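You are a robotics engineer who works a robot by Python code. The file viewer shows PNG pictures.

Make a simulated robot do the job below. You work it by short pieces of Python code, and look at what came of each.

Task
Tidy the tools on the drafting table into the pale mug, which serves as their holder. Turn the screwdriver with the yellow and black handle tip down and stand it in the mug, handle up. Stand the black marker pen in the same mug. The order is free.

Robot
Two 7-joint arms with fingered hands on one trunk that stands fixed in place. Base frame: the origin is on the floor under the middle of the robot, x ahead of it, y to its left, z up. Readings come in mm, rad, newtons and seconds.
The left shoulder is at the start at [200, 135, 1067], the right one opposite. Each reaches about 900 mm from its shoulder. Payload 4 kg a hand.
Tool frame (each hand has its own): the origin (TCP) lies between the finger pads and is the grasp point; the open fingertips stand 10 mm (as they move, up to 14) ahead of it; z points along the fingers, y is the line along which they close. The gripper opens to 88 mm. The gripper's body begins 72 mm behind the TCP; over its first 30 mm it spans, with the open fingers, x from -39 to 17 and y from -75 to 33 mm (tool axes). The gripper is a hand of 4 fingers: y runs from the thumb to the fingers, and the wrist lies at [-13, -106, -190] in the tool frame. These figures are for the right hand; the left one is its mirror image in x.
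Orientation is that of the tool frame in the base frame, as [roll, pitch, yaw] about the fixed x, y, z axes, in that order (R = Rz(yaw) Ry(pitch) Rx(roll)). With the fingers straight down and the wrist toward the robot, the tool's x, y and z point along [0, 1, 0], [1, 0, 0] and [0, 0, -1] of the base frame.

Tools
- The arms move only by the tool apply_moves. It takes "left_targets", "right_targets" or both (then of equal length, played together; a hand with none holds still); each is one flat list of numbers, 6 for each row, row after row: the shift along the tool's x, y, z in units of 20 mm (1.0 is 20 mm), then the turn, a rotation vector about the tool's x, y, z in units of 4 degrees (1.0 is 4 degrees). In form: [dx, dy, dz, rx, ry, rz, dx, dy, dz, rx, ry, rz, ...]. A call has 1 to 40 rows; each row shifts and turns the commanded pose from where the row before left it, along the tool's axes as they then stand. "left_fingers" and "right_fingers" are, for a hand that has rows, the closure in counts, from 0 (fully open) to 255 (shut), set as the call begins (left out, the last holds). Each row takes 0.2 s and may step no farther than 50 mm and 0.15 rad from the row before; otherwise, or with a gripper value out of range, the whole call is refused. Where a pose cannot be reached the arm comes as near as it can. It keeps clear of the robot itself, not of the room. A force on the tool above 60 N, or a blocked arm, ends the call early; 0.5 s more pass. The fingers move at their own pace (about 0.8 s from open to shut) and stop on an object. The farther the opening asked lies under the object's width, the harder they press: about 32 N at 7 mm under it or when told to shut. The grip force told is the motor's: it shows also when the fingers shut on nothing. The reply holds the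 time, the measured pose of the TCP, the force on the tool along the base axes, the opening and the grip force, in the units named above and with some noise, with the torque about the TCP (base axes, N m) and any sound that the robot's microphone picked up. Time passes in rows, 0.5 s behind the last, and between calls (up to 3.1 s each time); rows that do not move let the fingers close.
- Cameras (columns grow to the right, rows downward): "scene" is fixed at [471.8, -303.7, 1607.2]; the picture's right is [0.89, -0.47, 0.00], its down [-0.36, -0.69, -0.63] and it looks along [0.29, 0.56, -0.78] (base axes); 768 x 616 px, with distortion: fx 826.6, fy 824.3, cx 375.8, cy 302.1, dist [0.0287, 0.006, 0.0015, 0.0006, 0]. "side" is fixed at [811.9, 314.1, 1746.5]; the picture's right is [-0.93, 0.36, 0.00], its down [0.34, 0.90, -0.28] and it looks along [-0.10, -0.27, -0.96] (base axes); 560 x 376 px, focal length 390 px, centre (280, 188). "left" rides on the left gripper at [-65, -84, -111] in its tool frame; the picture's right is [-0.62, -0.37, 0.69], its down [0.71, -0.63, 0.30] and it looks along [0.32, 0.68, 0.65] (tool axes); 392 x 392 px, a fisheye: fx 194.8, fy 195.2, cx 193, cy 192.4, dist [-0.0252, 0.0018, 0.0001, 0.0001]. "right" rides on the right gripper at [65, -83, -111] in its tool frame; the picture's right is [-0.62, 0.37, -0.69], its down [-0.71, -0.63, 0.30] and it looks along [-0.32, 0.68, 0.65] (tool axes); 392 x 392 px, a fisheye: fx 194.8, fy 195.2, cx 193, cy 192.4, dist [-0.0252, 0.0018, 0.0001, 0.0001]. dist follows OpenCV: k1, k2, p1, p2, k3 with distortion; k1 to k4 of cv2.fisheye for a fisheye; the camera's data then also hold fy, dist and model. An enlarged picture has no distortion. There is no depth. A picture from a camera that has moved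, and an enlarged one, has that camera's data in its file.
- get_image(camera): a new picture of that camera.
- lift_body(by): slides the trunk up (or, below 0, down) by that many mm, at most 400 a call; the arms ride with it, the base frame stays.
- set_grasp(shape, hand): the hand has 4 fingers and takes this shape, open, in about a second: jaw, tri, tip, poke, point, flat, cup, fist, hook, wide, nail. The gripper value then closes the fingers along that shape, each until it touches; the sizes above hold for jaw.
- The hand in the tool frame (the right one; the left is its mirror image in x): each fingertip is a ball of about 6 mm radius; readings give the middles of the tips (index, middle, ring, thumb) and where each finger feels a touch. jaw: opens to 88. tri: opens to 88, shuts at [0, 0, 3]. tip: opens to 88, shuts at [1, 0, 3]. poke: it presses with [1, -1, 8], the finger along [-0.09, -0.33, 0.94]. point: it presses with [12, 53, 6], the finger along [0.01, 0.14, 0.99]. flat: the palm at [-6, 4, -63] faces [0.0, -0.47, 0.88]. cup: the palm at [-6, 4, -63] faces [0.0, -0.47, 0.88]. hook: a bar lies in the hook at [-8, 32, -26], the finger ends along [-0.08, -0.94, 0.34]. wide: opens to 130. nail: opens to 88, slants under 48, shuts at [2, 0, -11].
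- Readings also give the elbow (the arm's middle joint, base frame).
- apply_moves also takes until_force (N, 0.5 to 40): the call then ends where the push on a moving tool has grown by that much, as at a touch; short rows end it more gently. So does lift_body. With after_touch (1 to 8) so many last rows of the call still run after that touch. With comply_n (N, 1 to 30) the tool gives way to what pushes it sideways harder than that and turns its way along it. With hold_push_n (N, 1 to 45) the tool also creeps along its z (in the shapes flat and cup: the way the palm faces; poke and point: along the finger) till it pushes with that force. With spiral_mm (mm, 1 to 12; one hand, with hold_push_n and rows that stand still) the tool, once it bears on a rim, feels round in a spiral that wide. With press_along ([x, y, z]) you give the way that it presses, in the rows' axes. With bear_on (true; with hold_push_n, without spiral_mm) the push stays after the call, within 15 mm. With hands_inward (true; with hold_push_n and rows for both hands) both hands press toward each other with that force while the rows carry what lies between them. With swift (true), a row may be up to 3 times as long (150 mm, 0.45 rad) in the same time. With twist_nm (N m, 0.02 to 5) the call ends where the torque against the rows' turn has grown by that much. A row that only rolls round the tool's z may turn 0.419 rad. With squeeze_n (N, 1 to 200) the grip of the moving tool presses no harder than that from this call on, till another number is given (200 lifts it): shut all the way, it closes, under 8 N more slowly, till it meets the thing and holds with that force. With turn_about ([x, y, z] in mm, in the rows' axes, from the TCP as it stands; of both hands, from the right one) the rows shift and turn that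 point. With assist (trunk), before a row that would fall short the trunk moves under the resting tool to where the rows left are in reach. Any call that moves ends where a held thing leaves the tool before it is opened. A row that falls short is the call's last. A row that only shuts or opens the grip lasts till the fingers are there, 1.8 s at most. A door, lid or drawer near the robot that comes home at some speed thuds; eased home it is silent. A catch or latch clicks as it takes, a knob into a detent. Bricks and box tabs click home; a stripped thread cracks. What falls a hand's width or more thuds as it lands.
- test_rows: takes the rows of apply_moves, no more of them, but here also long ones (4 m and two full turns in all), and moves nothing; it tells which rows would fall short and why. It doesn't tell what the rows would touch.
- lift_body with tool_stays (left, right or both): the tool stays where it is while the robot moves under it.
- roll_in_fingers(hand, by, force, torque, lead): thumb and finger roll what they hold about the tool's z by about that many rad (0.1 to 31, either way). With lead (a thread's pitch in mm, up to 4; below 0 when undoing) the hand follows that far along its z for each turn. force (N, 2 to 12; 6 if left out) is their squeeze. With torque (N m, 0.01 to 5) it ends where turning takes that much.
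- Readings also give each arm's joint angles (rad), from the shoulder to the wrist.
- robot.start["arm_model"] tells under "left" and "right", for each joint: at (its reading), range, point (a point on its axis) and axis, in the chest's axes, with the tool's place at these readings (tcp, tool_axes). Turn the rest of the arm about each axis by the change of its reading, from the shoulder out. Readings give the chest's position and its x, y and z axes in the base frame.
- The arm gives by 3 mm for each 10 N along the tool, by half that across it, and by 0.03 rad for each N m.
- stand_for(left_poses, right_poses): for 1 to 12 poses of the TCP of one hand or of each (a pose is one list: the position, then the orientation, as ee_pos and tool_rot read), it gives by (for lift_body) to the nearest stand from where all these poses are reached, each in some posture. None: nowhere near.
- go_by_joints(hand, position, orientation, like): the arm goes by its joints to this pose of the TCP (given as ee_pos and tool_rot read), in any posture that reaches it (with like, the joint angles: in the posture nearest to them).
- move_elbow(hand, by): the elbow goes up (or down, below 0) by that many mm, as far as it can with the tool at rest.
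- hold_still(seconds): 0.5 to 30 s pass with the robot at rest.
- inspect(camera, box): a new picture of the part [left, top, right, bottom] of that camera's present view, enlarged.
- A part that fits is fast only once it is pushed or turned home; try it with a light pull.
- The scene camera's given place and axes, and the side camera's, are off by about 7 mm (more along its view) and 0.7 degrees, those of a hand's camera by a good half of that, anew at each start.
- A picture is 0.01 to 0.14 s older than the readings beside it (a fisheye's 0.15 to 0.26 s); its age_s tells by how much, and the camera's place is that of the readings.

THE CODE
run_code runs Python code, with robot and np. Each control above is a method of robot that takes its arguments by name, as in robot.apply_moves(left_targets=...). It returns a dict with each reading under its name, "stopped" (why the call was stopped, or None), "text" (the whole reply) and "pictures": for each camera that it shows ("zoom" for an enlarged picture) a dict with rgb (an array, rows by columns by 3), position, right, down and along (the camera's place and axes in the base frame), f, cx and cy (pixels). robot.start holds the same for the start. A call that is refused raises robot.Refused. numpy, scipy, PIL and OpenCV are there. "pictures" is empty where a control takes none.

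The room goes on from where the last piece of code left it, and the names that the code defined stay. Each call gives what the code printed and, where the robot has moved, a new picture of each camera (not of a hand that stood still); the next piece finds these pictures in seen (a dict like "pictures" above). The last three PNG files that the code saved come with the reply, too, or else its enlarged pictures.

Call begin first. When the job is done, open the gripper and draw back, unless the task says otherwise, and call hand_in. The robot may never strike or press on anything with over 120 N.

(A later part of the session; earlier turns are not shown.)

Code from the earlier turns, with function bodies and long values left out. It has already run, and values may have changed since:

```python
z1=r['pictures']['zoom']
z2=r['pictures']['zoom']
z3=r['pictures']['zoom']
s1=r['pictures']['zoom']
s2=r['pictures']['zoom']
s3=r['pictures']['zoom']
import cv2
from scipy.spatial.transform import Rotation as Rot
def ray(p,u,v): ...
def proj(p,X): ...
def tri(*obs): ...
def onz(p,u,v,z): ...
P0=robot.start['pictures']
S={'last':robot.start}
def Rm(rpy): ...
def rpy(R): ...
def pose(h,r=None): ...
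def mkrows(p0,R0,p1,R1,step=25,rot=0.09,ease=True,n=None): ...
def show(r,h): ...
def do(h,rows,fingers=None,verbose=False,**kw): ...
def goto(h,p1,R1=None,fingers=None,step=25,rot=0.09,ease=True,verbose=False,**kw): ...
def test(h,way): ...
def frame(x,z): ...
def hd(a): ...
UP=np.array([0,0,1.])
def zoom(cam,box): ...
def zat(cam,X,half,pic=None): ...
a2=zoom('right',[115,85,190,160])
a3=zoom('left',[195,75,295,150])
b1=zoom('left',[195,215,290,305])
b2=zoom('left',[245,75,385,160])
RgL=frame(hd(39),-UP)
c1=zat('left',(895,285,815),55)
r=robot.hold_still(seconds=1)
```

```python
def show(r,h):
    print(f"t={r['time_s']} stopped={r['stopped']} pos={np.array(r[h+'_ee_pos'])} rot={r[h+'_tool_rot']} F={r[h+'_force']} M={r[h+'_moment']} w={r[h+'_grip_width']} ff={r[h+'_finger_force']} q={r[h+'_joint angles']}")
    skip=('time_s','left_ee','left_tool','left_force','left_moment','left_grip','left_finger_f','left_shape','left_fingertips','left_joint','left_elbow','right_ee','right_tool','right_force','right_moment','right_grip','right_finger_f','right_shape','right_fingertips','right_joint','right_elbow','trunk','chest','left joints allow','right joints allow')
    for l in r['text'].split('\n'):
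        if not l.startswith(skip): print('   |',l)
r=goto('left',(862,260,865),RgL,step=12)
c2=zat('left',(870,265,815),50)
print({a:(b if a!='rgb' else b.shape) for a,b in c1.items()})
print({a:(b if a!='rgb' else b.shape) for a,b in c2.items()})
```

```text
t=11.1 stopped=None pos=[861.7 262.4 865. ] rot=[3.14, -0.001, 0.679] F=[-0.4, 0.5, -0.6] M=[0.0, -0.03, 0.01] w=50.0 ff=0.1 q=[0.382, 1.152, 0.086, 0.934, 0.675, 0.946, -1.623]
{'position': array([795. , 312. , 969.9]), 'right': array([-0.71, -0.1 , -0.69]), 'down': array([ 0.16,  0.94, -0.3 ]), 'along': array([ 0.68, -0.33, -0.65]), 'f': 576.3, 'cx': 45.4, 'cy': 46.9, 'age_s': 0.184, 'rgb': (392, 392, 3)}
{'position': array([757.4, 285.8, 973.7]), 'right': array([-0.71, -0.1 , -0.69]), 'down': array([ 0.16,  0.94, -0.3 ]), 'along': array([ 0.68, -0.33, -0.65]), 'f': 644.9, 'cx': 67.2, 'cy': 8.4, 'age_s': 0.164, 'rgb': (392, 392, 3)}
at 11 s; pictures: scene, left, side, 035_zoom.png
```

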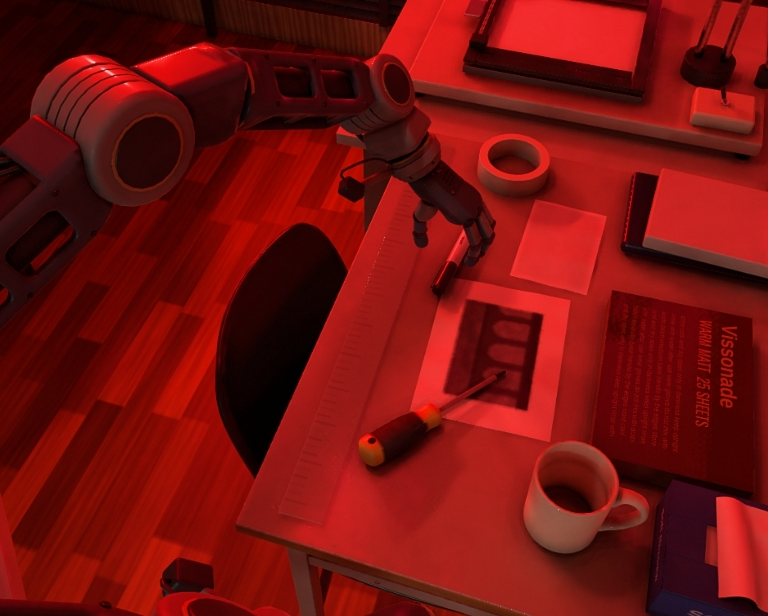

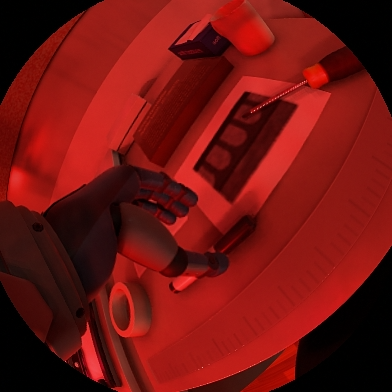

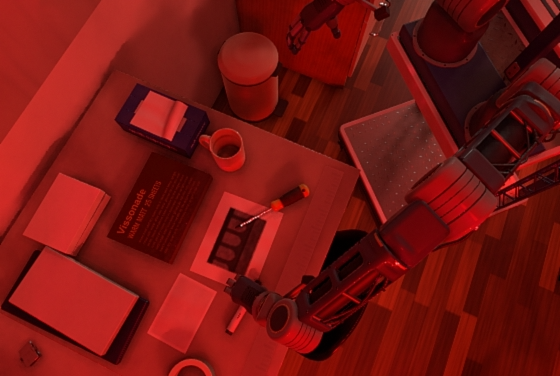

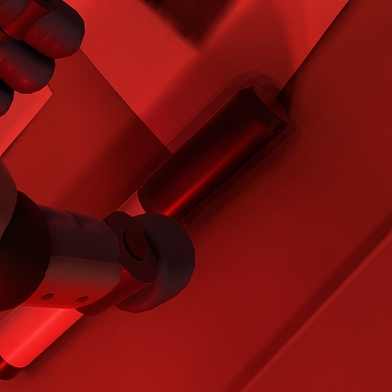

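```python
r=goto('left',(862,260,835),RgL,step=10)
rows=np.tile([0,0,2/20,0,0,0],(18,1))
r=do('left',rows,until_force=2.5,verbose=True)
c3=zat('left',(862,260,815),60)
```

```text
t=12.3 stopped=None pos=[861.5 258.8 836.4] rot=[3.141, -0.001, 0.679] F=[0.1, 0.4, -0.2] M=[0.01, 0.02, 0.0] w=50.0 ff=0.1 q=[0.384, 1.199, 0.099, 0.932, 0.681, 0.908, -1.651]
time_s: 15.7
left_ee_pos: [861.5, 260.3, 810.6]
left_tool_rot: [3.14, -0.001, 0.679]
left_force: [1.2, 0.2, 0.5]
left_moment: [-0.02, -0.06, 0.05]
left_grip_width: 50.0
left_finger_force: 0.1
left_shape: jaw
left_fingertips: [[-4.9, 30.3, 4.0], [9.5, 31.1, 3.2], [23.0, 32.2, 0.8], [0.1, -32.3, 3.3]]
left_joint angles: [0.389, 1.244, 0.112, 0.92, 0.682, 0.88, -1.676]
left_elbow: [529.7, 265.4, 1148.6]
right_ee_pos: [544.7, -175.4, 1018.3]
right_tool_rot: [-3.14, 0.001, 1.571]
right_force: [0.2, 0.5, 0.0]
right_moment: [-0.02, 0.01, 0.03]
right_grip_width: 87.7
right_finger_force: 0.0
right_shape: jaw
right_fingertips: [[4.3, 48.9, 2.5], [-9.1, 49.4, 2.7], [-22.6, 49.9, 0.4], [0.1, -50.2, 1.0]]
right_joint angles: [-0.225, -0.087, -0.424, 2.517, 0.894, 0.115, -1.072]
right_elbow: [205.4, -147.8, 1429.2]
left joints allow a turn about the tool's z of: [0.349, -2.618]
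trunk travel left (down, up): [-522.0, 248.0]
chest position: [201.3, 0.0, 1066.1]
chest axes: [[1.0, 0.0, -0.0015], [0.0, 1.0, -0.0002], [0.0015, 0.0002, 1.0]]
stopped in row 14 (left hand): the force on the tool changed by as much as was asked; the commanded pose now lies on the row's line, as far along as the tool got
at 16 s; pictures: scene, left, side, 040_zoom.png
```

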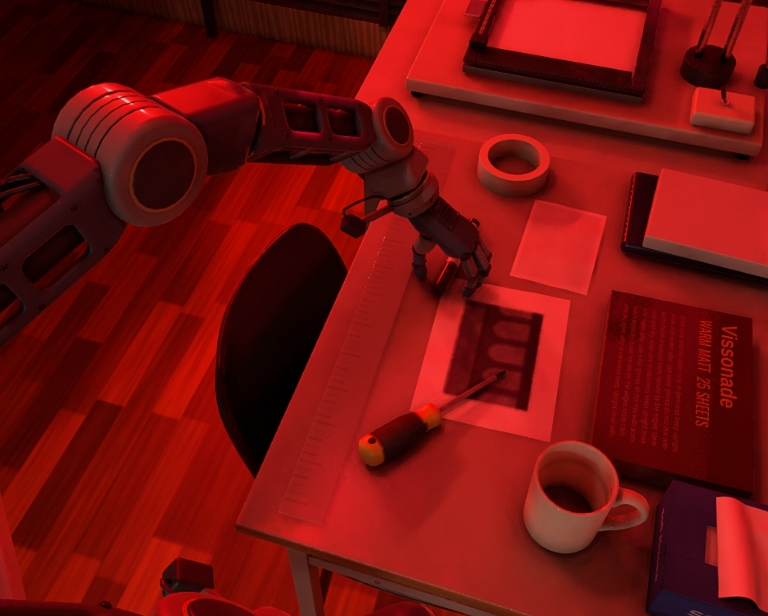

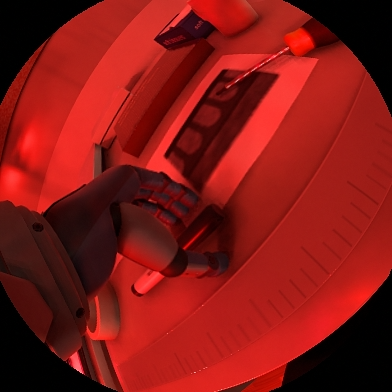

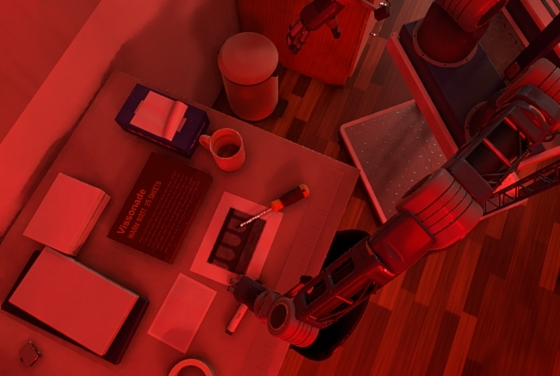

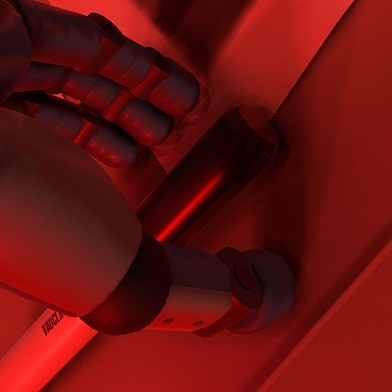

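```python
from PIL import Image
def save(p,name,scale=2,gamma=0.6,pts=None):
    im=p['rgb'].astype(float)
    g=np.clip(im[...,0]/255,0,1)**gamma*255
    im=np.stack([g,g,g],-1).astype(np.uint8)
    im=cv2.resize(im,None,fx=scale,fy=scale,interpolation=cv2.INTER_CUBIC)
    if pts is not None:
        for X in pts:
            u,v=proj(p,X);cv2.circle(im,(int(round((u+.5)*scale)),int(round((v+.5)*scale))),3,(0,255,0),-1)
    Image.fromarray(im).save(name)
p,R=pose('left')
tips=[p+R@np.array(t) for t in S['last']['left_fingertips']]
print(tips)
r=do('left',[[0,0,-2/20,0,0,0]])
save(c3,'c3.png',pts=tips+[p]);save(c1,'c1.png');save(c2,'c2.png')
for nm,pp,u,v in (('b1',b1,273,71),('c1',c1,335,38),('c2',c2,270,107),('c3',c3,258,130)):
    print(nm,onz(pp,u,v,809.5))
```

```text
[array([876.72, 233.64, 806.64]), array([888.43, 242.06, 807.46]), array([899.62, 249.69, 809.87]), array([841.3 , 285.5 , 807.25])]
t=16.2 stopped=None pos=[862.4 259.2 811.5] rot=[3.14, -0.001, 0.679] F=[-0.4, 0.2, -0.8] M=[-0.02, -0.02, -0.03] w=50.4 ff=0.1 q=[0.387, 1.244, 0.11, 0.913, 0.679, 0.887, -1.67]
b1 [847.42 245.37 809.5 ]
c1 [846.53 248.45 809.5 ]
c2 [844.08 246.99 809.5 ]
c3 [845.54 247.34 809.5 ]
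at 16 s; pictures: scene, side, c3.png, c1.png, c2.png
```

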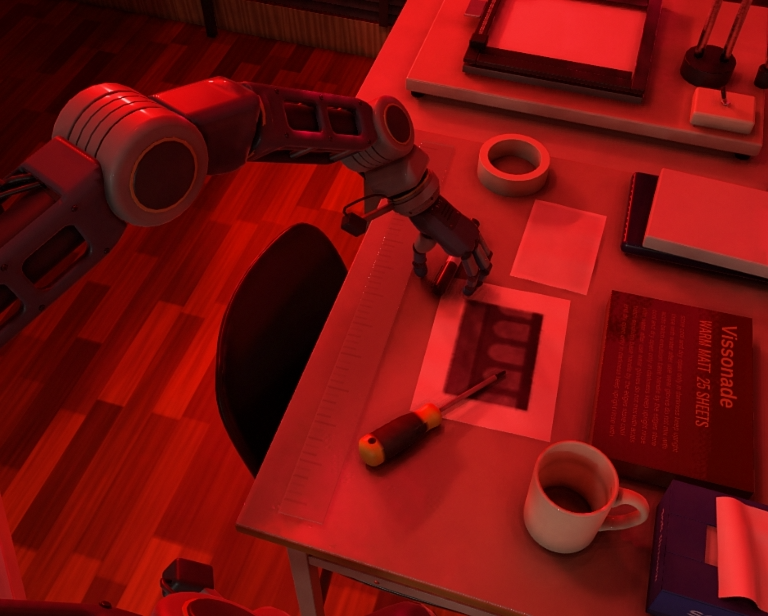

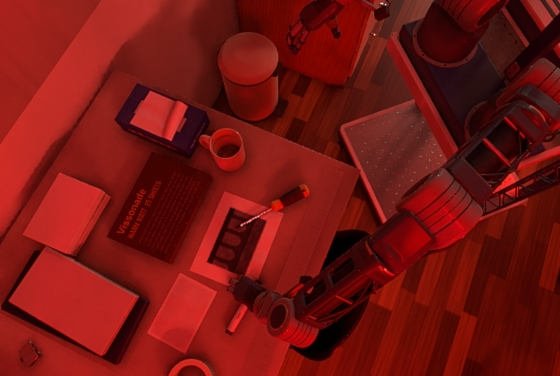

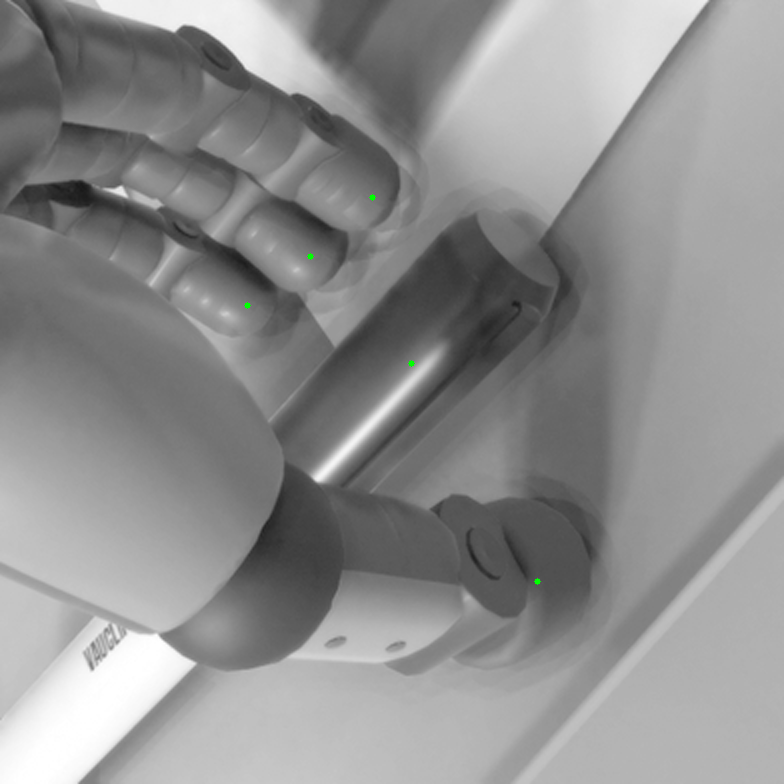

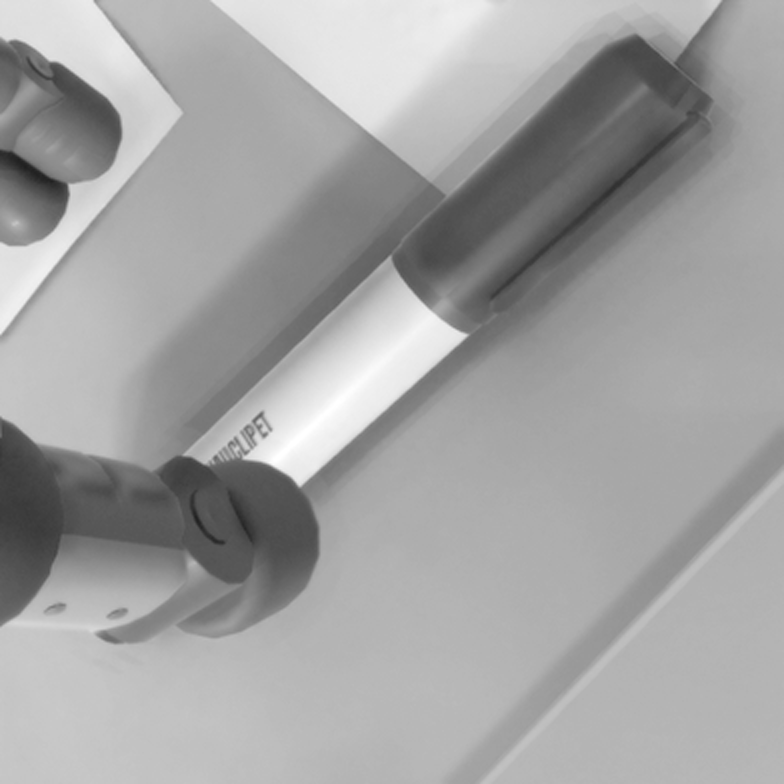

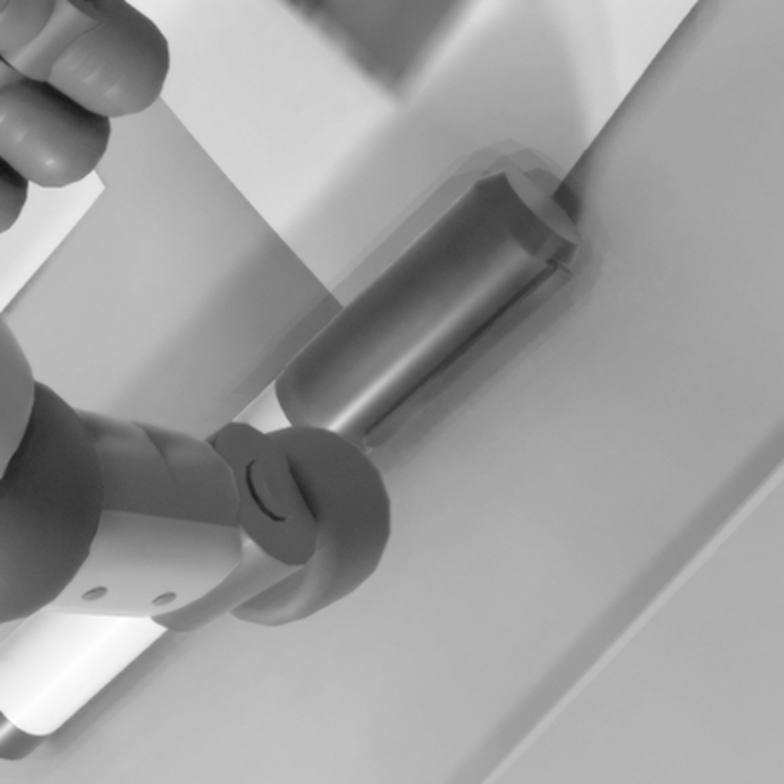

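```python
from scipy.optimize import least_squares
def adj(p,cam,par):
    q=dict(p);A=np.c_[p['right'],p['down'],p['along']]
    U,_,Vt=np.linalg.svd(A);A=U@Vt
    t,w=par[:3],par[3:]
    q['position']=np.array(p['position'])+A@t
    A2=A@Rot.from_rotvec(w).as_matrix()
    q['right'],q['down'],q['along']=A2.T
    return q
cams=['scene','side','left','right']
F={'A':(800.3,[('scene',z1,268,271),('side',s1,320,229),('left',a3,375,175),('left',b2,162.5,341.5)]),
 'B':(800.3,[('scene',z2,222,91),('side',s1,43,124),('right',a2,104,128),('left',a3,362.5,1),('left',b2,45,322)]),
 'E':(800.5,[('scene',z3,689,421),('side',s3,139,109),('left',b1,70,50),('left',c1,91,56.5),('left',c2,52,93.5)]),
 'tip':(None,[('scene',z1,636,122),('side',s1,93,296),('left',a3,249,122),('left',b2,52,369)]),
 'hole':(None,[('scene',z1,122,386),('side',s1,415,119),('left',b2,269,246)]),
 'cap':(809.5,[('scene',z3,290,507),('side',s3,349,52),('left',b1,273,71),('left',c1,336,37),('left',c2,271,103),('left',c3,259,124)]),
 'tc':(800,[('scene',P0['scene'],237,524),('side',P0['side'],359,170)]),
 'ph':(800.3,[('scene',z1,717,270),('side',s1,71,199),('left',a3,314,59)]),
}
def BA(F):
    names=list(F);X0=[tri(*[(p,u,v) for c,p,u,v in F[n][1]])[0] for n in names]
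    def res(x):
        C={c:x[6*i:6*i+6] for i,c in enumerate(cams)};out=[]
        for c in cams:
            st,sr=(4.5,np.radians(.45)) if c in('scene','side') else (2.5,np.radians(.25))
            out+=list(C[c][:3]/st)+list(C[c][3:]/sr)
        for j,n in enumerate(names):
            X=x[24+3*j:27+3*j]
            if F[n][0] is not None: out.append((X[2]-F[n][0])/0.7)
            for c,p,u,v in F[n][1]:
                o,d=ray(adj(p,c,C[c]),u,v);e=(X-o)-d*((X-o)@d)
                out+=list(e/(0.8 if c in('scene','side') else 1.5))
        return np.array(out)
    s=least_squares(res,np.r_[np.zeros(24),np.ravel(X0)],x_scale=np.r_[np.tile([1,1,1,.002,.002,.002],4),np.ones(3*len(names))],loss='soft_l1')
    C={c:s.x[6*i:6*i+6] for i,c in enumerate(cams)}
    for c in cams: print(c,C[c][:3],np.degrees(C[c][3:]))
    Xs={n:s.x[24+3*j:27+3*j] for j,n in enumerate(names)}
    for n in names: print(n,Xs[n],tri(*[(adj(p,c,C[c]),u,v) for c,p,u,v in F[n][1]])[1])
    return C,Xs
C,Xs=BA(F)
save(z2,'z2.png',scale=1.3);save(s2,'s2.png');save(a2,'a2.png')
```

```text
scene [-0.73  2.09  0.04] [-0.14 -0.21 -0.33]
side [-2.58  0.43  1.4 ] [ 0.01 -0.1  -0.  ]
left [-0.74 -0.42 -6.49] [-0.03  0.19  0.16]
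right [ 2.   -3.84 -0.51] [0.26 0.12 0.14]
A [731.63 115.87 800.08] [0.2, 0.7, 0.6, 1.0]
B [849.45   9.6  800.22] [0.6, 0.3, 0.9, 0.5, 0.8]
E [944.2  234.56 800.1 ] [0.4, 0.5, 1.3, 0.3, 0.7]
tip [854.63 108.14 804.81] [3.2, 4.0, 3.4, 9.0]
hole [667.68  85.55 831.15] [0.1, 0.9, 1.0]
cap [843.76 246.8  809.64] [0.7, 0.6, 0.9, 1.5, 1.7, 1.0]
tc [509.08  78.24 799.94] [0.4, 0.4]
ph [849.03  54.25 800.63] [0.2, 0.2, 0.4]
at 16 s; pictures: z2.png, s2.png, a2.png
```

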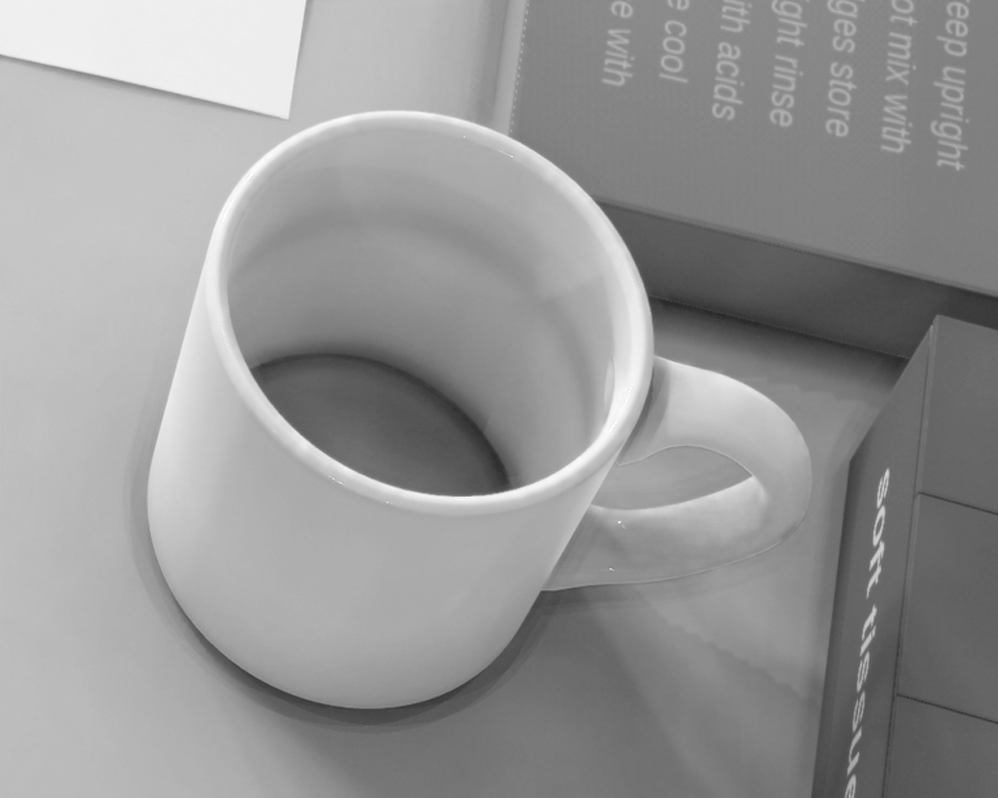

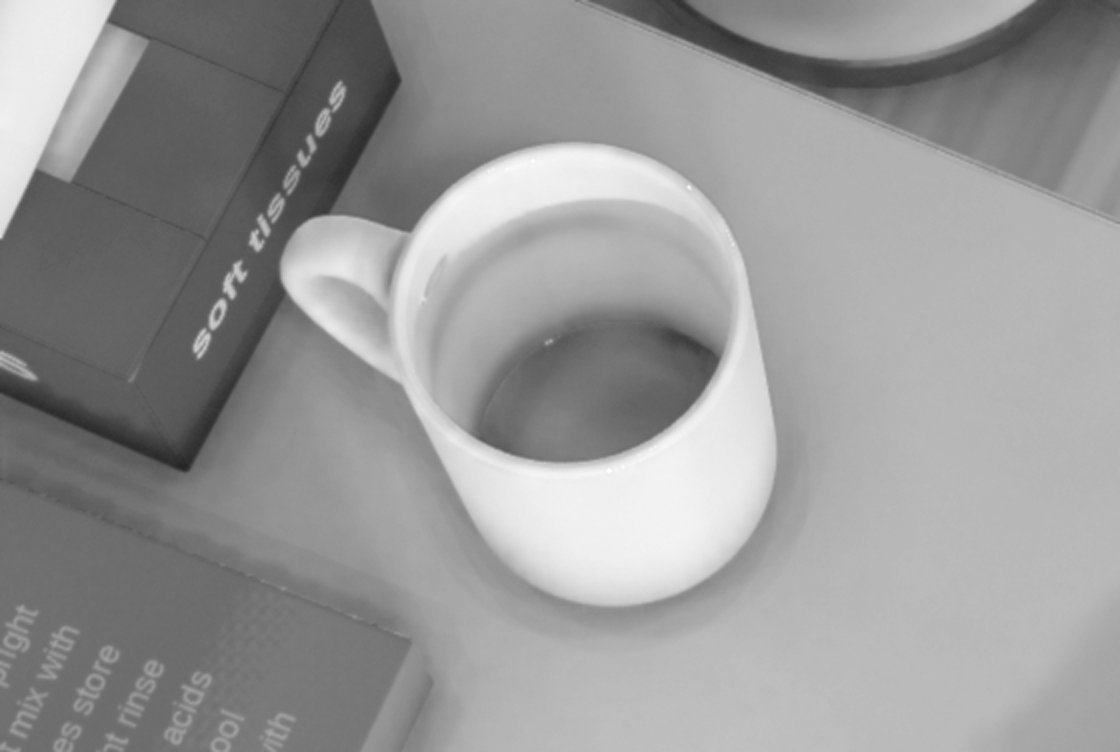

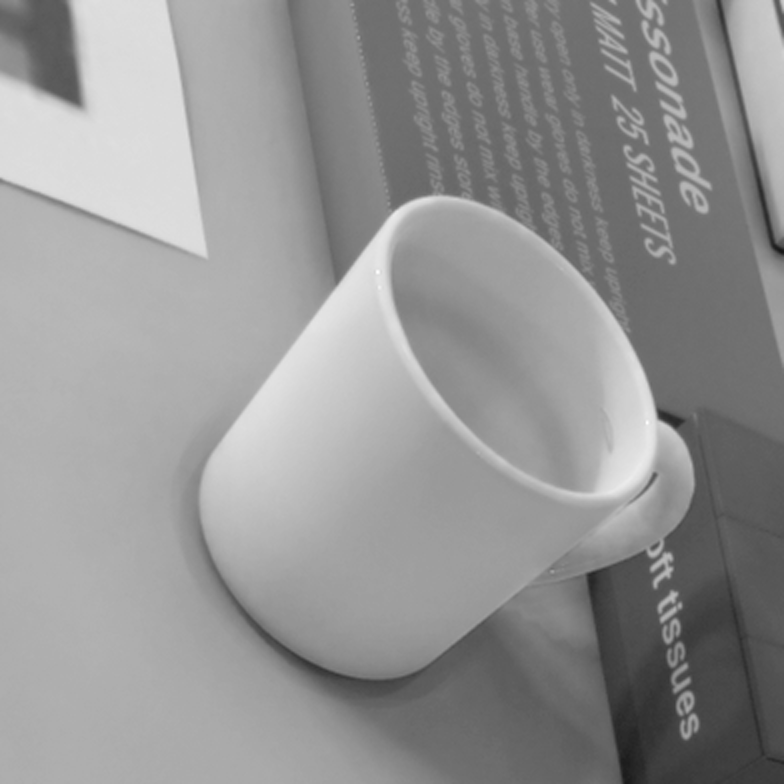

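```python
def A_(p,c): return adj(p,c,C[c])
def fitc(obs,x0):
    def res(x):
        out=[]
        for p,sc,pts in obs:
            for u,v in pts:
                X=onz(p,(u+.5)/sc-.5,(v+.5)/sc-.5,x[2]);out.append(np.hypot(X[0]-x[0],X[1]-x[1])-x[3])
        return out
    s=least_squares(res,x0);print(s.x,np.std(s.fun));return s.x
rim=fitc([(A_(z2,'scene'),1.3,[(400,110),(300,130),(222,212),(204,290),(228,375),(330,483),(460,514),(560,494),(630,430),(653,335),(610,220),(510,138)]),
 (A_(s2,'side'),2,[(575,142),(470,175),(410,235),(389,310),(420,410),(480,460),(555,476),(650,457),(725,385),(750,300),(728,225),(660,163)]),
 (A_(a2,'right'),2,[(440,196),(385,225),(376,280),(400,360),(470,450),(580,506),(640,485),(658,425),(620,325),(540,238)])],[804,-69,893,40])
rin=fitc([(A_(z2,'scene'),1.3,[(227,280),(245,360),(330,455),(460,496),(560,470),(610,410),(622,335),(400,124),(250,195)]),
 (A_(s2,'side'),2,[(413,320),(440,410),(555,462),(650,440),(715,370),(733,300)])],[804,-69,893,36])
flo=fitc([(A_(z2,'scene'),1.3,[(255,368),(320,353),(400,368),(470,420),(510,485)]),(A_(s2,'side'),2,[(480,420),(500,375),(550,338),(620,318),(690,335),(718,357)])],[804,-69,810,33])
print('butt',tri((A_(z3,'scene'),492,124),(A_(s3,'side'),196,320)))
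print('cap',tri((A_(z3,'scene'),290,507),(A_(s3,'side'),349,52)))
print('tip',tri((A_(z1,'scene'),636,122),(A_(s1,'side'),93,296)))
print('root',tri((A_(z1,'scene'),383,269),(A_(s1,'side'),267,204)))
print('tissue box corner',tri((A_(z2,'scene'),721,243),(A_(s2,'side'),66,191)))
```

```text
[805.52 -70.4  894.38  39.86] 0.9433425682488252
[805.4  -69.21 894.3   35.42] 0.7291035561970618
[805.89 -70.31 808.77  33.62] 0.6257976078782852
butt (array([949.07, 331.81, 806.55]), [0.7, 0.7])
cap (array([843.61, 246.37, 810.92]), [0.1, 0.1])
tip (array([854.89, 108.15, 804.42]), [0.1, 0.1])
root (array([755.54,  95.27, 812.73]), [2.3, 2.3])
tissue box corner (array([ 903.87, -103.44,  860.89]), [0.2, 0.2])
at 16 s; pictures: none, as the robot has not moved
```

```python
MUG=np.array([805.5,-70.0]);ZR=895;ZF=808
r=do('left',[[-2/20,0,0,0,0,0],[-2/20,0,0,0,0,0],[0]*6],fingers=165)
print(r['left_fingertips'])
r=do('left',np.zeros((5,6)),fingers=255,squeeze_n=10,verbose=True)
c4=zat('left',(862,260,815),60)
p,R=pose('left')
save(c4,'c4.png',pts=[p+R@np.array(t) for t in r['left_fingertips']]+[p])
```

```text
t=17.3 stopped=None pos=[857.6 256.  811.8] rot=[3.14, -0.001, 0.679] F=[0.2, -0.3, 0.8] M=[0.0, 0.03, 0.02] w=28.9 ff=0.1 q=[0.389, 1.229, 0.115, 0.946, 0.682, 0.867, -1.681]
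[[-4.9, 17.3, 2.4], [8.9, 19.5, 3.2], [22.7, 21.9, 0.3], [-1.0, -15.5, 1.8]]
time_s: 18.9
left_ee_pos: [857.7, 256.1, 811.8]
left_tool_rot: [3.14, -0.001, 0.679]
left_force: [0.1, -0.7, -0.1]
left_mean force: [-0.02, 0.08, 0.01]
left_moment: [0.0, 0.0, 0.01]
left_grip_width: 15.0
left_finger_force: 10.0
left_shape: jaw
left_fingertips: [[-5.6, 12.3, 2.7], [8.9, 10.4, 2.5], [22.5, 9.9, 0.6], [-1.2, -13.8, 3.0]]
left_touch: [[-6.0, 8.3, 2.6], [9.0, 6.9, 2.0], [23.6, 6.4, 0.2], [-1.1, -10.6, 2.3]]
left_joint angles: [0.389, 1.229, 0.115, 0.946, 0.682, 0.867, -1.682]
left_elbow: [528.0, 266.0, 1152.3]
right_ee_pos: [544.7, -175.4, 1018.3]
right_tool_rot: [-3.14, 0.001, 1.571]
right_force: [-0.1, 0.0, 0.3]
right_mean force: [0.04, 0.09, -0.01]
right_moment: [0.0, 0.03, 0.02]
right_grip_width: 87.7
right_finger_force: 0.0
right_shape: jaw
right_fingertips: [[4.3, 48.9, 2.5], [-9.1, 49.4, 2.7], [-22.6, 49.9, 0.4], [0.1, -50.2, 1.0]]
right_joint angles: [-0.225, -0.087, -0.424, 2.517, 0.894, 0.115, -1.072]
right_elbow: [205.4, -147.8, 1429.2]
left joints allow a turn about the tool's z of: [0.349, -2.793]
trunk travel left (down, up): [-522.0, 248.0]
chest position: [201.3, 0.0, 1066.1]
chest axes: [[1.0, 0.0, -0.0015], [0.0, 1.0, -0.0002], [0.0015, 0.0002, 1.0]]
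at 19 s; pictures: scene, left, side, c4.png
```

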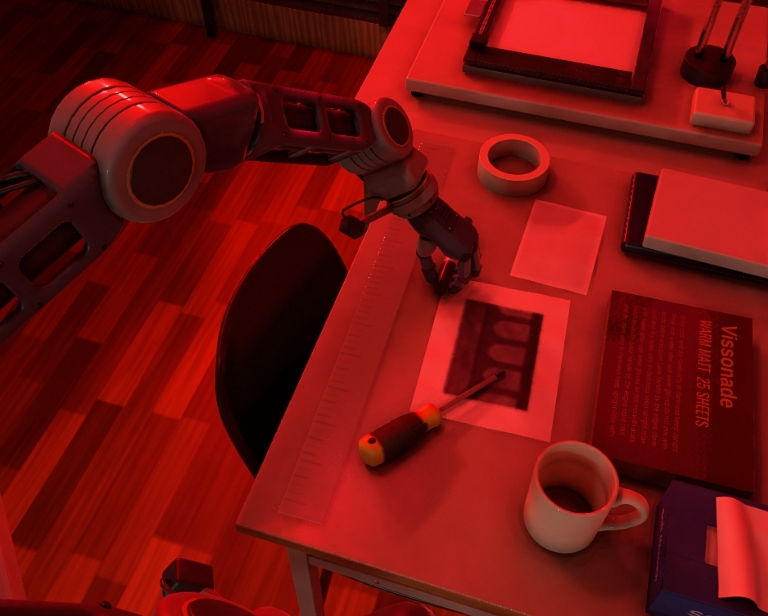

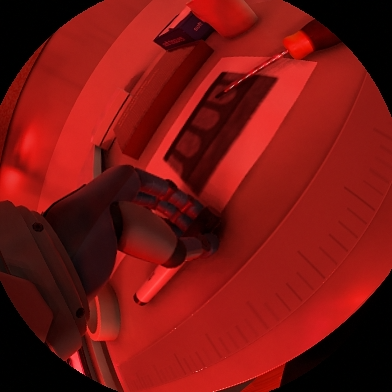

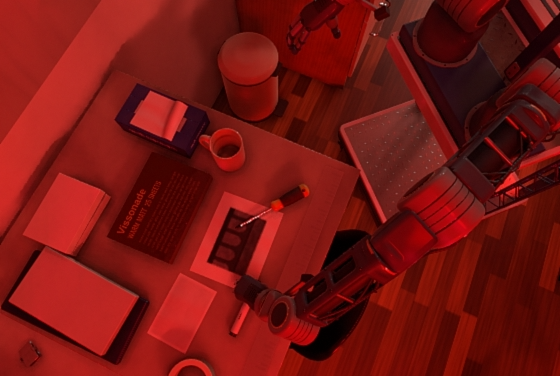

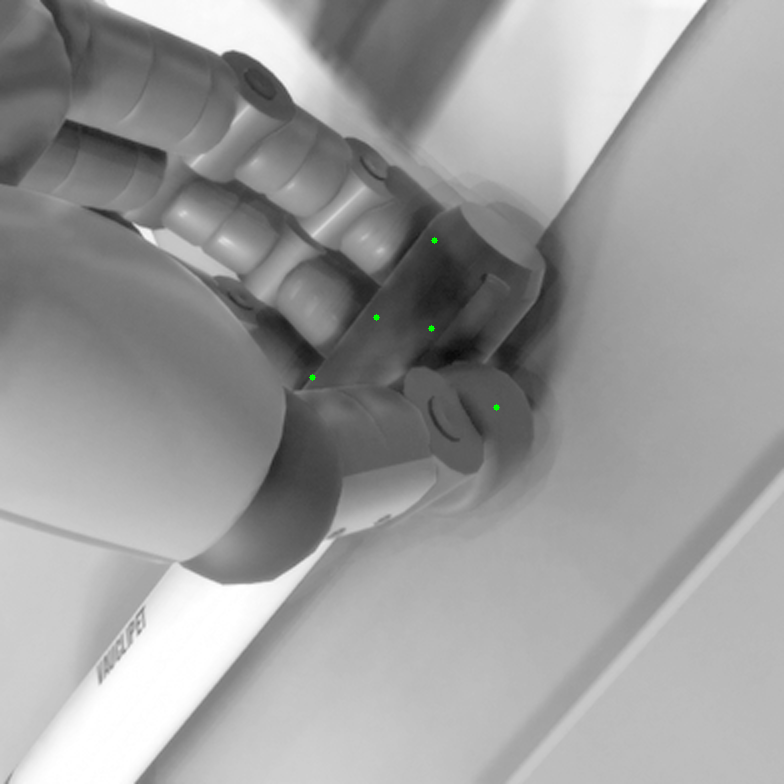

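```python
r=do('left',[[0,0,-d/20,0,0,0] for d in (2,3,5,6,7,7)]+[[0]*6]*2)
print(r['left_fingertips'],r.get('left_touch'))
p,R=pose('left')
c5=zoom('left',[120,190,240,320]);z5=zoom('scene',[390,190,520,310]);s5=zoom('side',[205,265,285,345])
```

```text
t=20.7 stopped=None pos=[857.8 256.6 841.7] rot=[3.141, -0.001, 0.679] F=[-0.6, 0.6, 0.0] M=[0.01, 0.01, 0.01] w=14.4 ff=10.0 q=[0.389, 1.171, 0.112, 0.969, 0.672, 0.895, -1.651]
   | left_mean force: [-0.19, 0.0, 0.15]
   | left_touch: [[-6.1, 8.1, 3.8], [9.0, 7.3, 2.1], [23.3, 5.6, 2.2], [-0.7, -9.4, 2.1]]
   | right_mean force: [0.0, -0.41, 0.15]
[[-5.0, 12.0, 3.1], [8.9, 10.4, 2.5], [22.5, 9.9, 0.6], [-1.2, -13.8, 3.0]] [[-6.1, 8.1, 3.8], [9.0, 7.3, 2.1], [23.3, 5.6, 2.2], [-0.7, -9.4, 2.1]]
at 21 s; pictures: scene, left, side, 050_zoom.png, 051_zoom.png, 052_zoom.png
```

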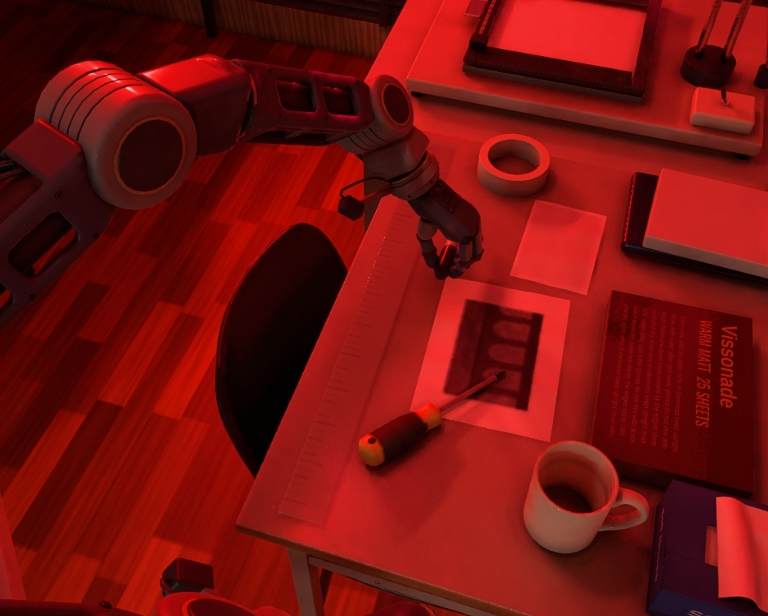

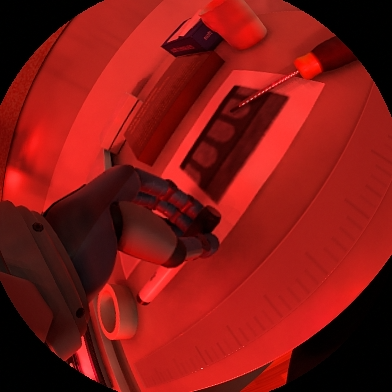

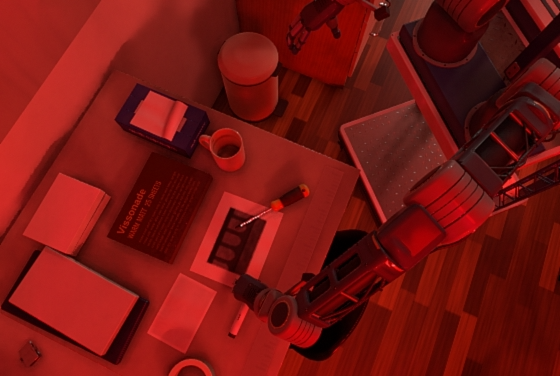

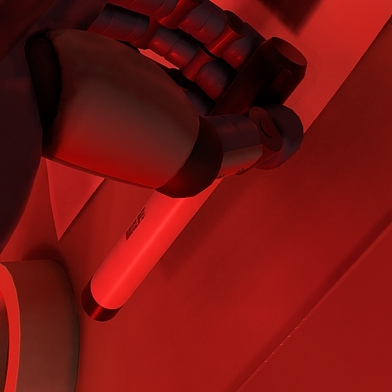

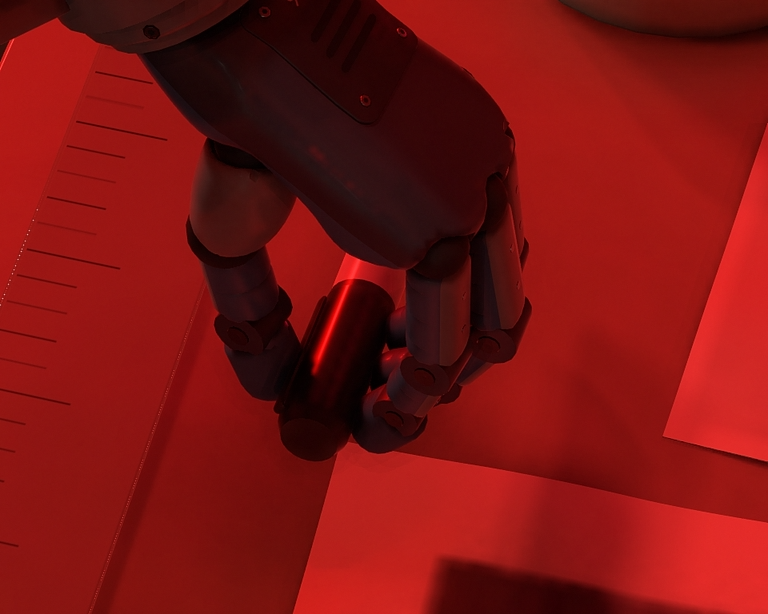

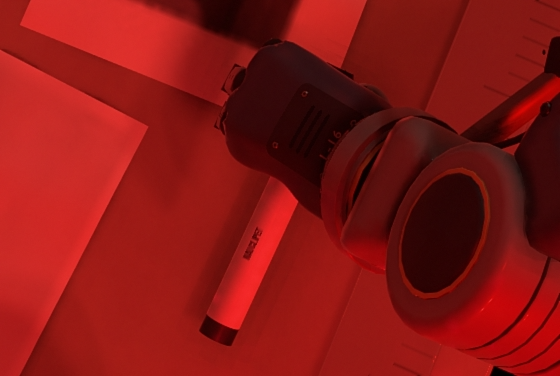

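```python
def leanL(a,th): th=np.radians(th);return frame(-UP,hd(a)*np.cos(th)-UP*np.sin(th))
RpL=leanL(-90,20)
t=test('left',[((850,245,960),RgL),((810,60,1040),RpL),((797,-89,1040),RpL),((797,-89,922),RpL)])
if 'every row is in reach' in t['text']:
    r=goto('left',(850,245,960),RgL,step=18)
    r=goto('left',(810,60,1040),RpL,step=18,rot=0.08)
    print(r['left_fingertips'],r.get('left_touch'))
```

```text
11 rows
every row is in reach
left fingertips at the last pose, as now bent (base frame): [[811.0, -93.0, 926.0], [810.0, -89.0, 913.0], [809.0, -82.0, 901.0], [785.0, -91.0, 923.0]]
t=22.9 stopped=None pos=[849.8 243.8 961.2] rot=[3.14, -0.001, 0.679] F=[0.4, 0.1, -0.7] M=[-0.02, -0.02, -0.03] w=13.8 ff=10.3 q=[0.372, 0.96, 0.098, 1.018, 0.628, 1.012, -1.518]
   | left_touch: [[-5.0, 7.1, 3.5], [9.0, 6.9, 1.7], [21.3, 5.7, 0.3], [0.0, -10.3, 2.4]]
t=28.4 stopped=None pos=[ 812.    61.7 1038. ] rot=[-3.135, 1.215, 1.587] F=[-0.3, -0.8, 0.2] M=[-0.04, 0.01, 0.0] w=13.8 ff=9.7 q=[0.499, 0.791, 0.419, 1.655, 1.555, 0.822, -1.047]
   | left_touch: [[-4.7, 7.6, 3.3], [9.5, 7.4, 1.7], [22.0, 5.9, 0.3], [-0.2, -10.4, 2.2]]
[[-5.9, 12.2, 3.6], [8.9, 10.4, 2.5], [23.1, 10.5, 0.4], [-0.4, -13.9, 1.6]] [[-4.7, 7.6, 3.3], [9.5, 7.4, 1.7], [22.0, 5.9, 0.3], [-0.2, -10.4, 2.2]]
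at 28 s; pictures: scene, left, side
```

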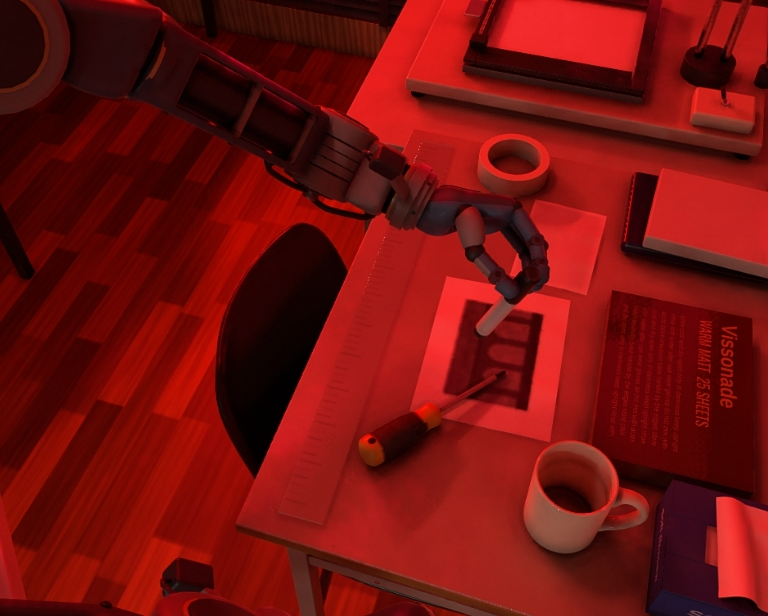

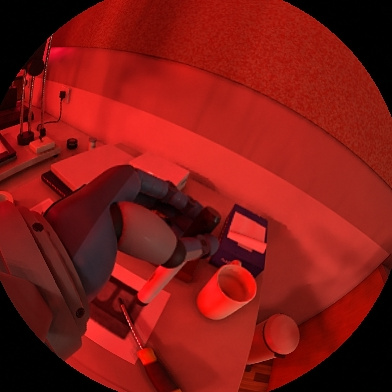

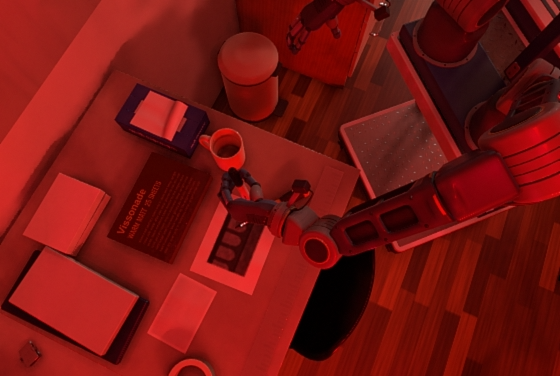

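```python
r=robot.hold_still(seconds=0.5);S['last']=r;show(r,'left')
p,R=pose('left');pm,Rmk=p,R
z6=zoom('scene',[455,240,565,350]);c6=zoom('left',[125,240,205,320]);r6=zat('right',p+R@[60,0,0],40)
pts=[p+R@np.array(t) for t in ([119,0,0],[-17,0,0])]
save(A_(z6,'scene'),'z6.png',scale=1,pts=pts);save(c6,'c6.png',pts=pts);save(r6,'r6.png',pts=pts)
```

```text
t=28.9 stopped=None pos=[ 812.    61.5 1037.9] rot=[3.138, 1.219, 1.573] F=[0.5, -0.2, 0.7] M=[-0.01, 0.01, 0.0] w=13.8 ff=9.8 q=[0.499, 0.794, 0.419, 1.653, 1.553, 0.826, -1.044]
   | left_mean force: [0.2, 0.08, -0.32]
   | left_touch: [[-4.7, 7.7, 3.5], [9.1, 6.7, 1.5], [21.5, 6.3, 1.3], [-0.1, -9.9, 1.9]]
   | right_mean force: [-0.01, 0.25, 0.12]
at 29 s; pictures: scene, side, z6.png, c6.png, r6.png
```

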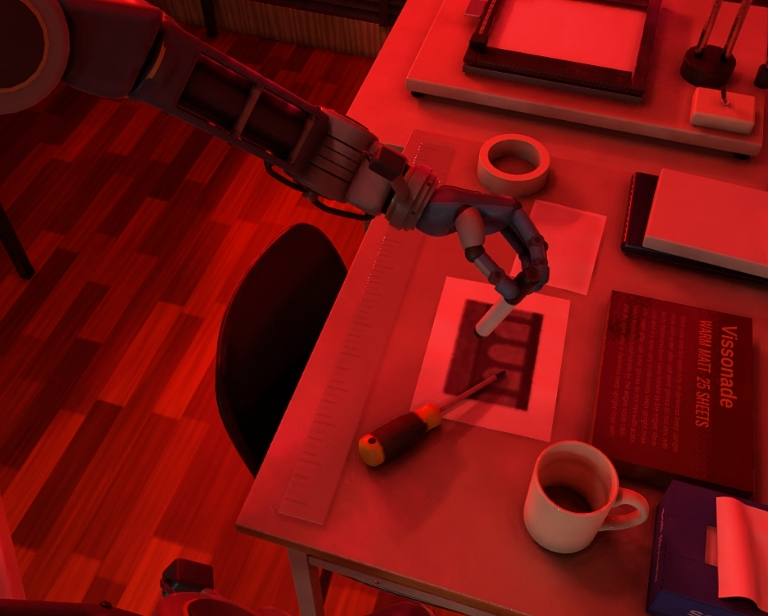

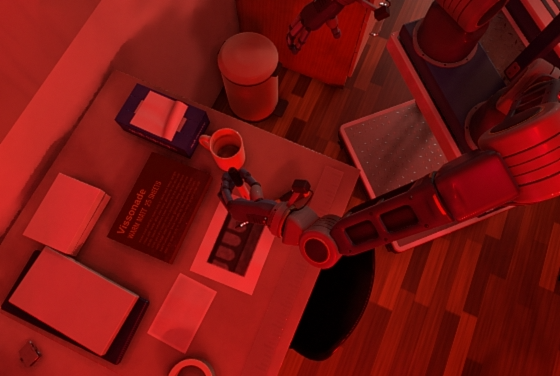

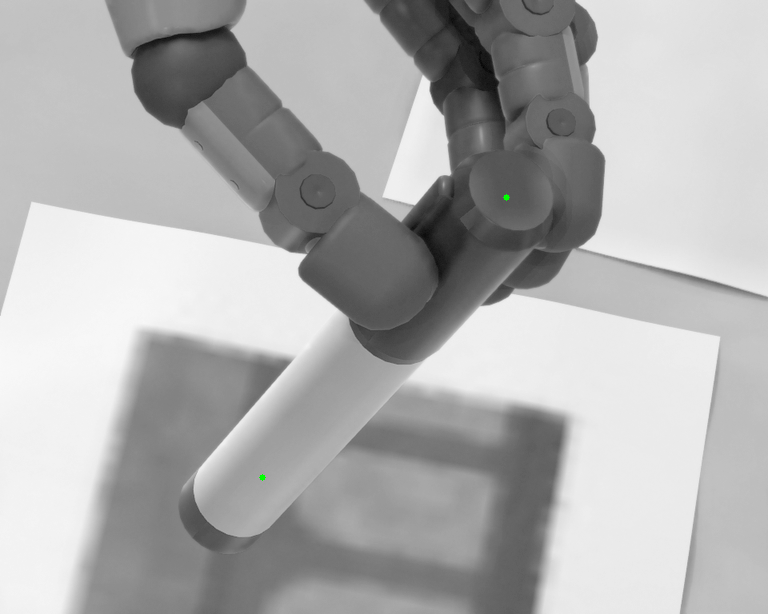

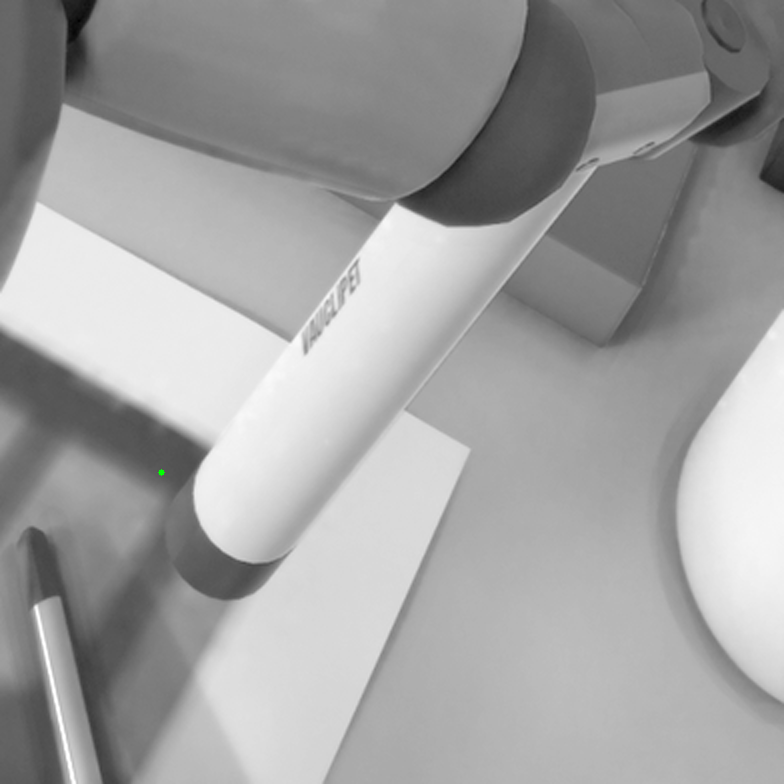

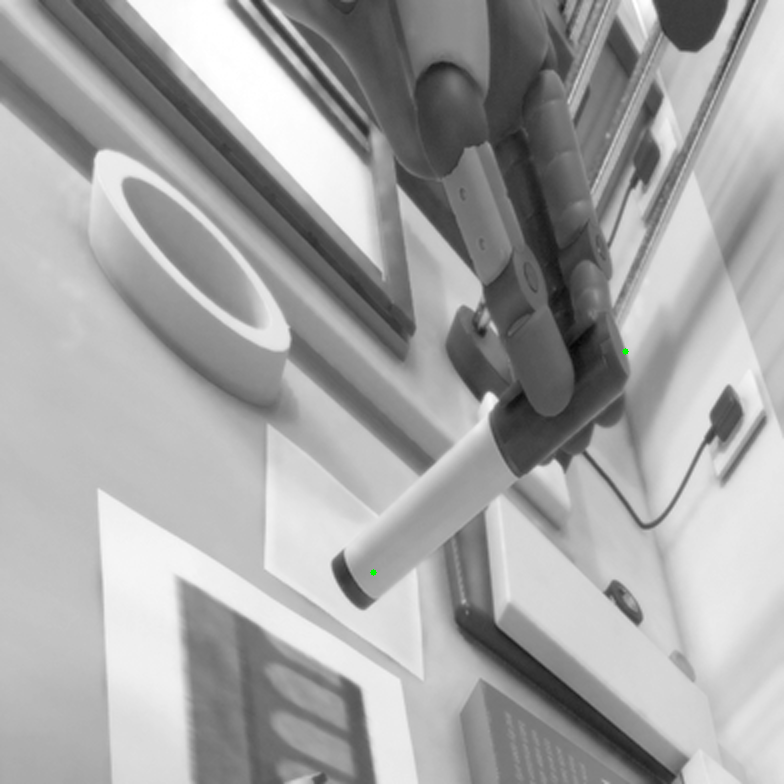

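```python
Xb,e=tri((A_(z6,'scene'),222,512),(A_(c6,'left'),110,273),(A_(r6,'right'),175,293));print(Xb,e,Rmk.T@(Xb-pm))
Xb2,e=tri((A_(z6,'scene'),222,512),(c6,110,273));print(Xb2,e,Rmk.T@(Xb2-pm))
Xb3,e=tri((A_(z6,'scene'),222,512),(A_(c6,'left'),110,273));print(Xb3,e,Rmk.T@(Xb3-pm))
Xc,e=tri((A_(z6,'scene'),511,190),(A_(r6,'right'),309,172));print(Xc,e,Rmk.T@(Xc-pm))
print(np.linalg.norm(Xb-Xc))
print('B',onz(A_(c6,'left'),234.5,224.5,800.3),onz(c6,234.5,224.5,800.3),Xs['B'])
```

```text
[798.54  99.01 928.06] [2.0, 1.2, 1.3] [116.05 -13.38   2.56]
[799.38  96.83 929.64] [0.0, 0.0] [113.82 -12.55   4.07]
[799.27  98.56 926.61] [1.4, 1.4] [117.26 -12.66   3.49]
[ 810.34   55.76 1058.47] [2.2, 2.2] [-21.29  -1.66  -1.71]
137.9038734043757
B [846.58   9.44 800.3 ] [849.37   7.51 800.3 ] [849.45   9.6  800.22]
at 29 s; pictures: none, as the robot has not moved
```

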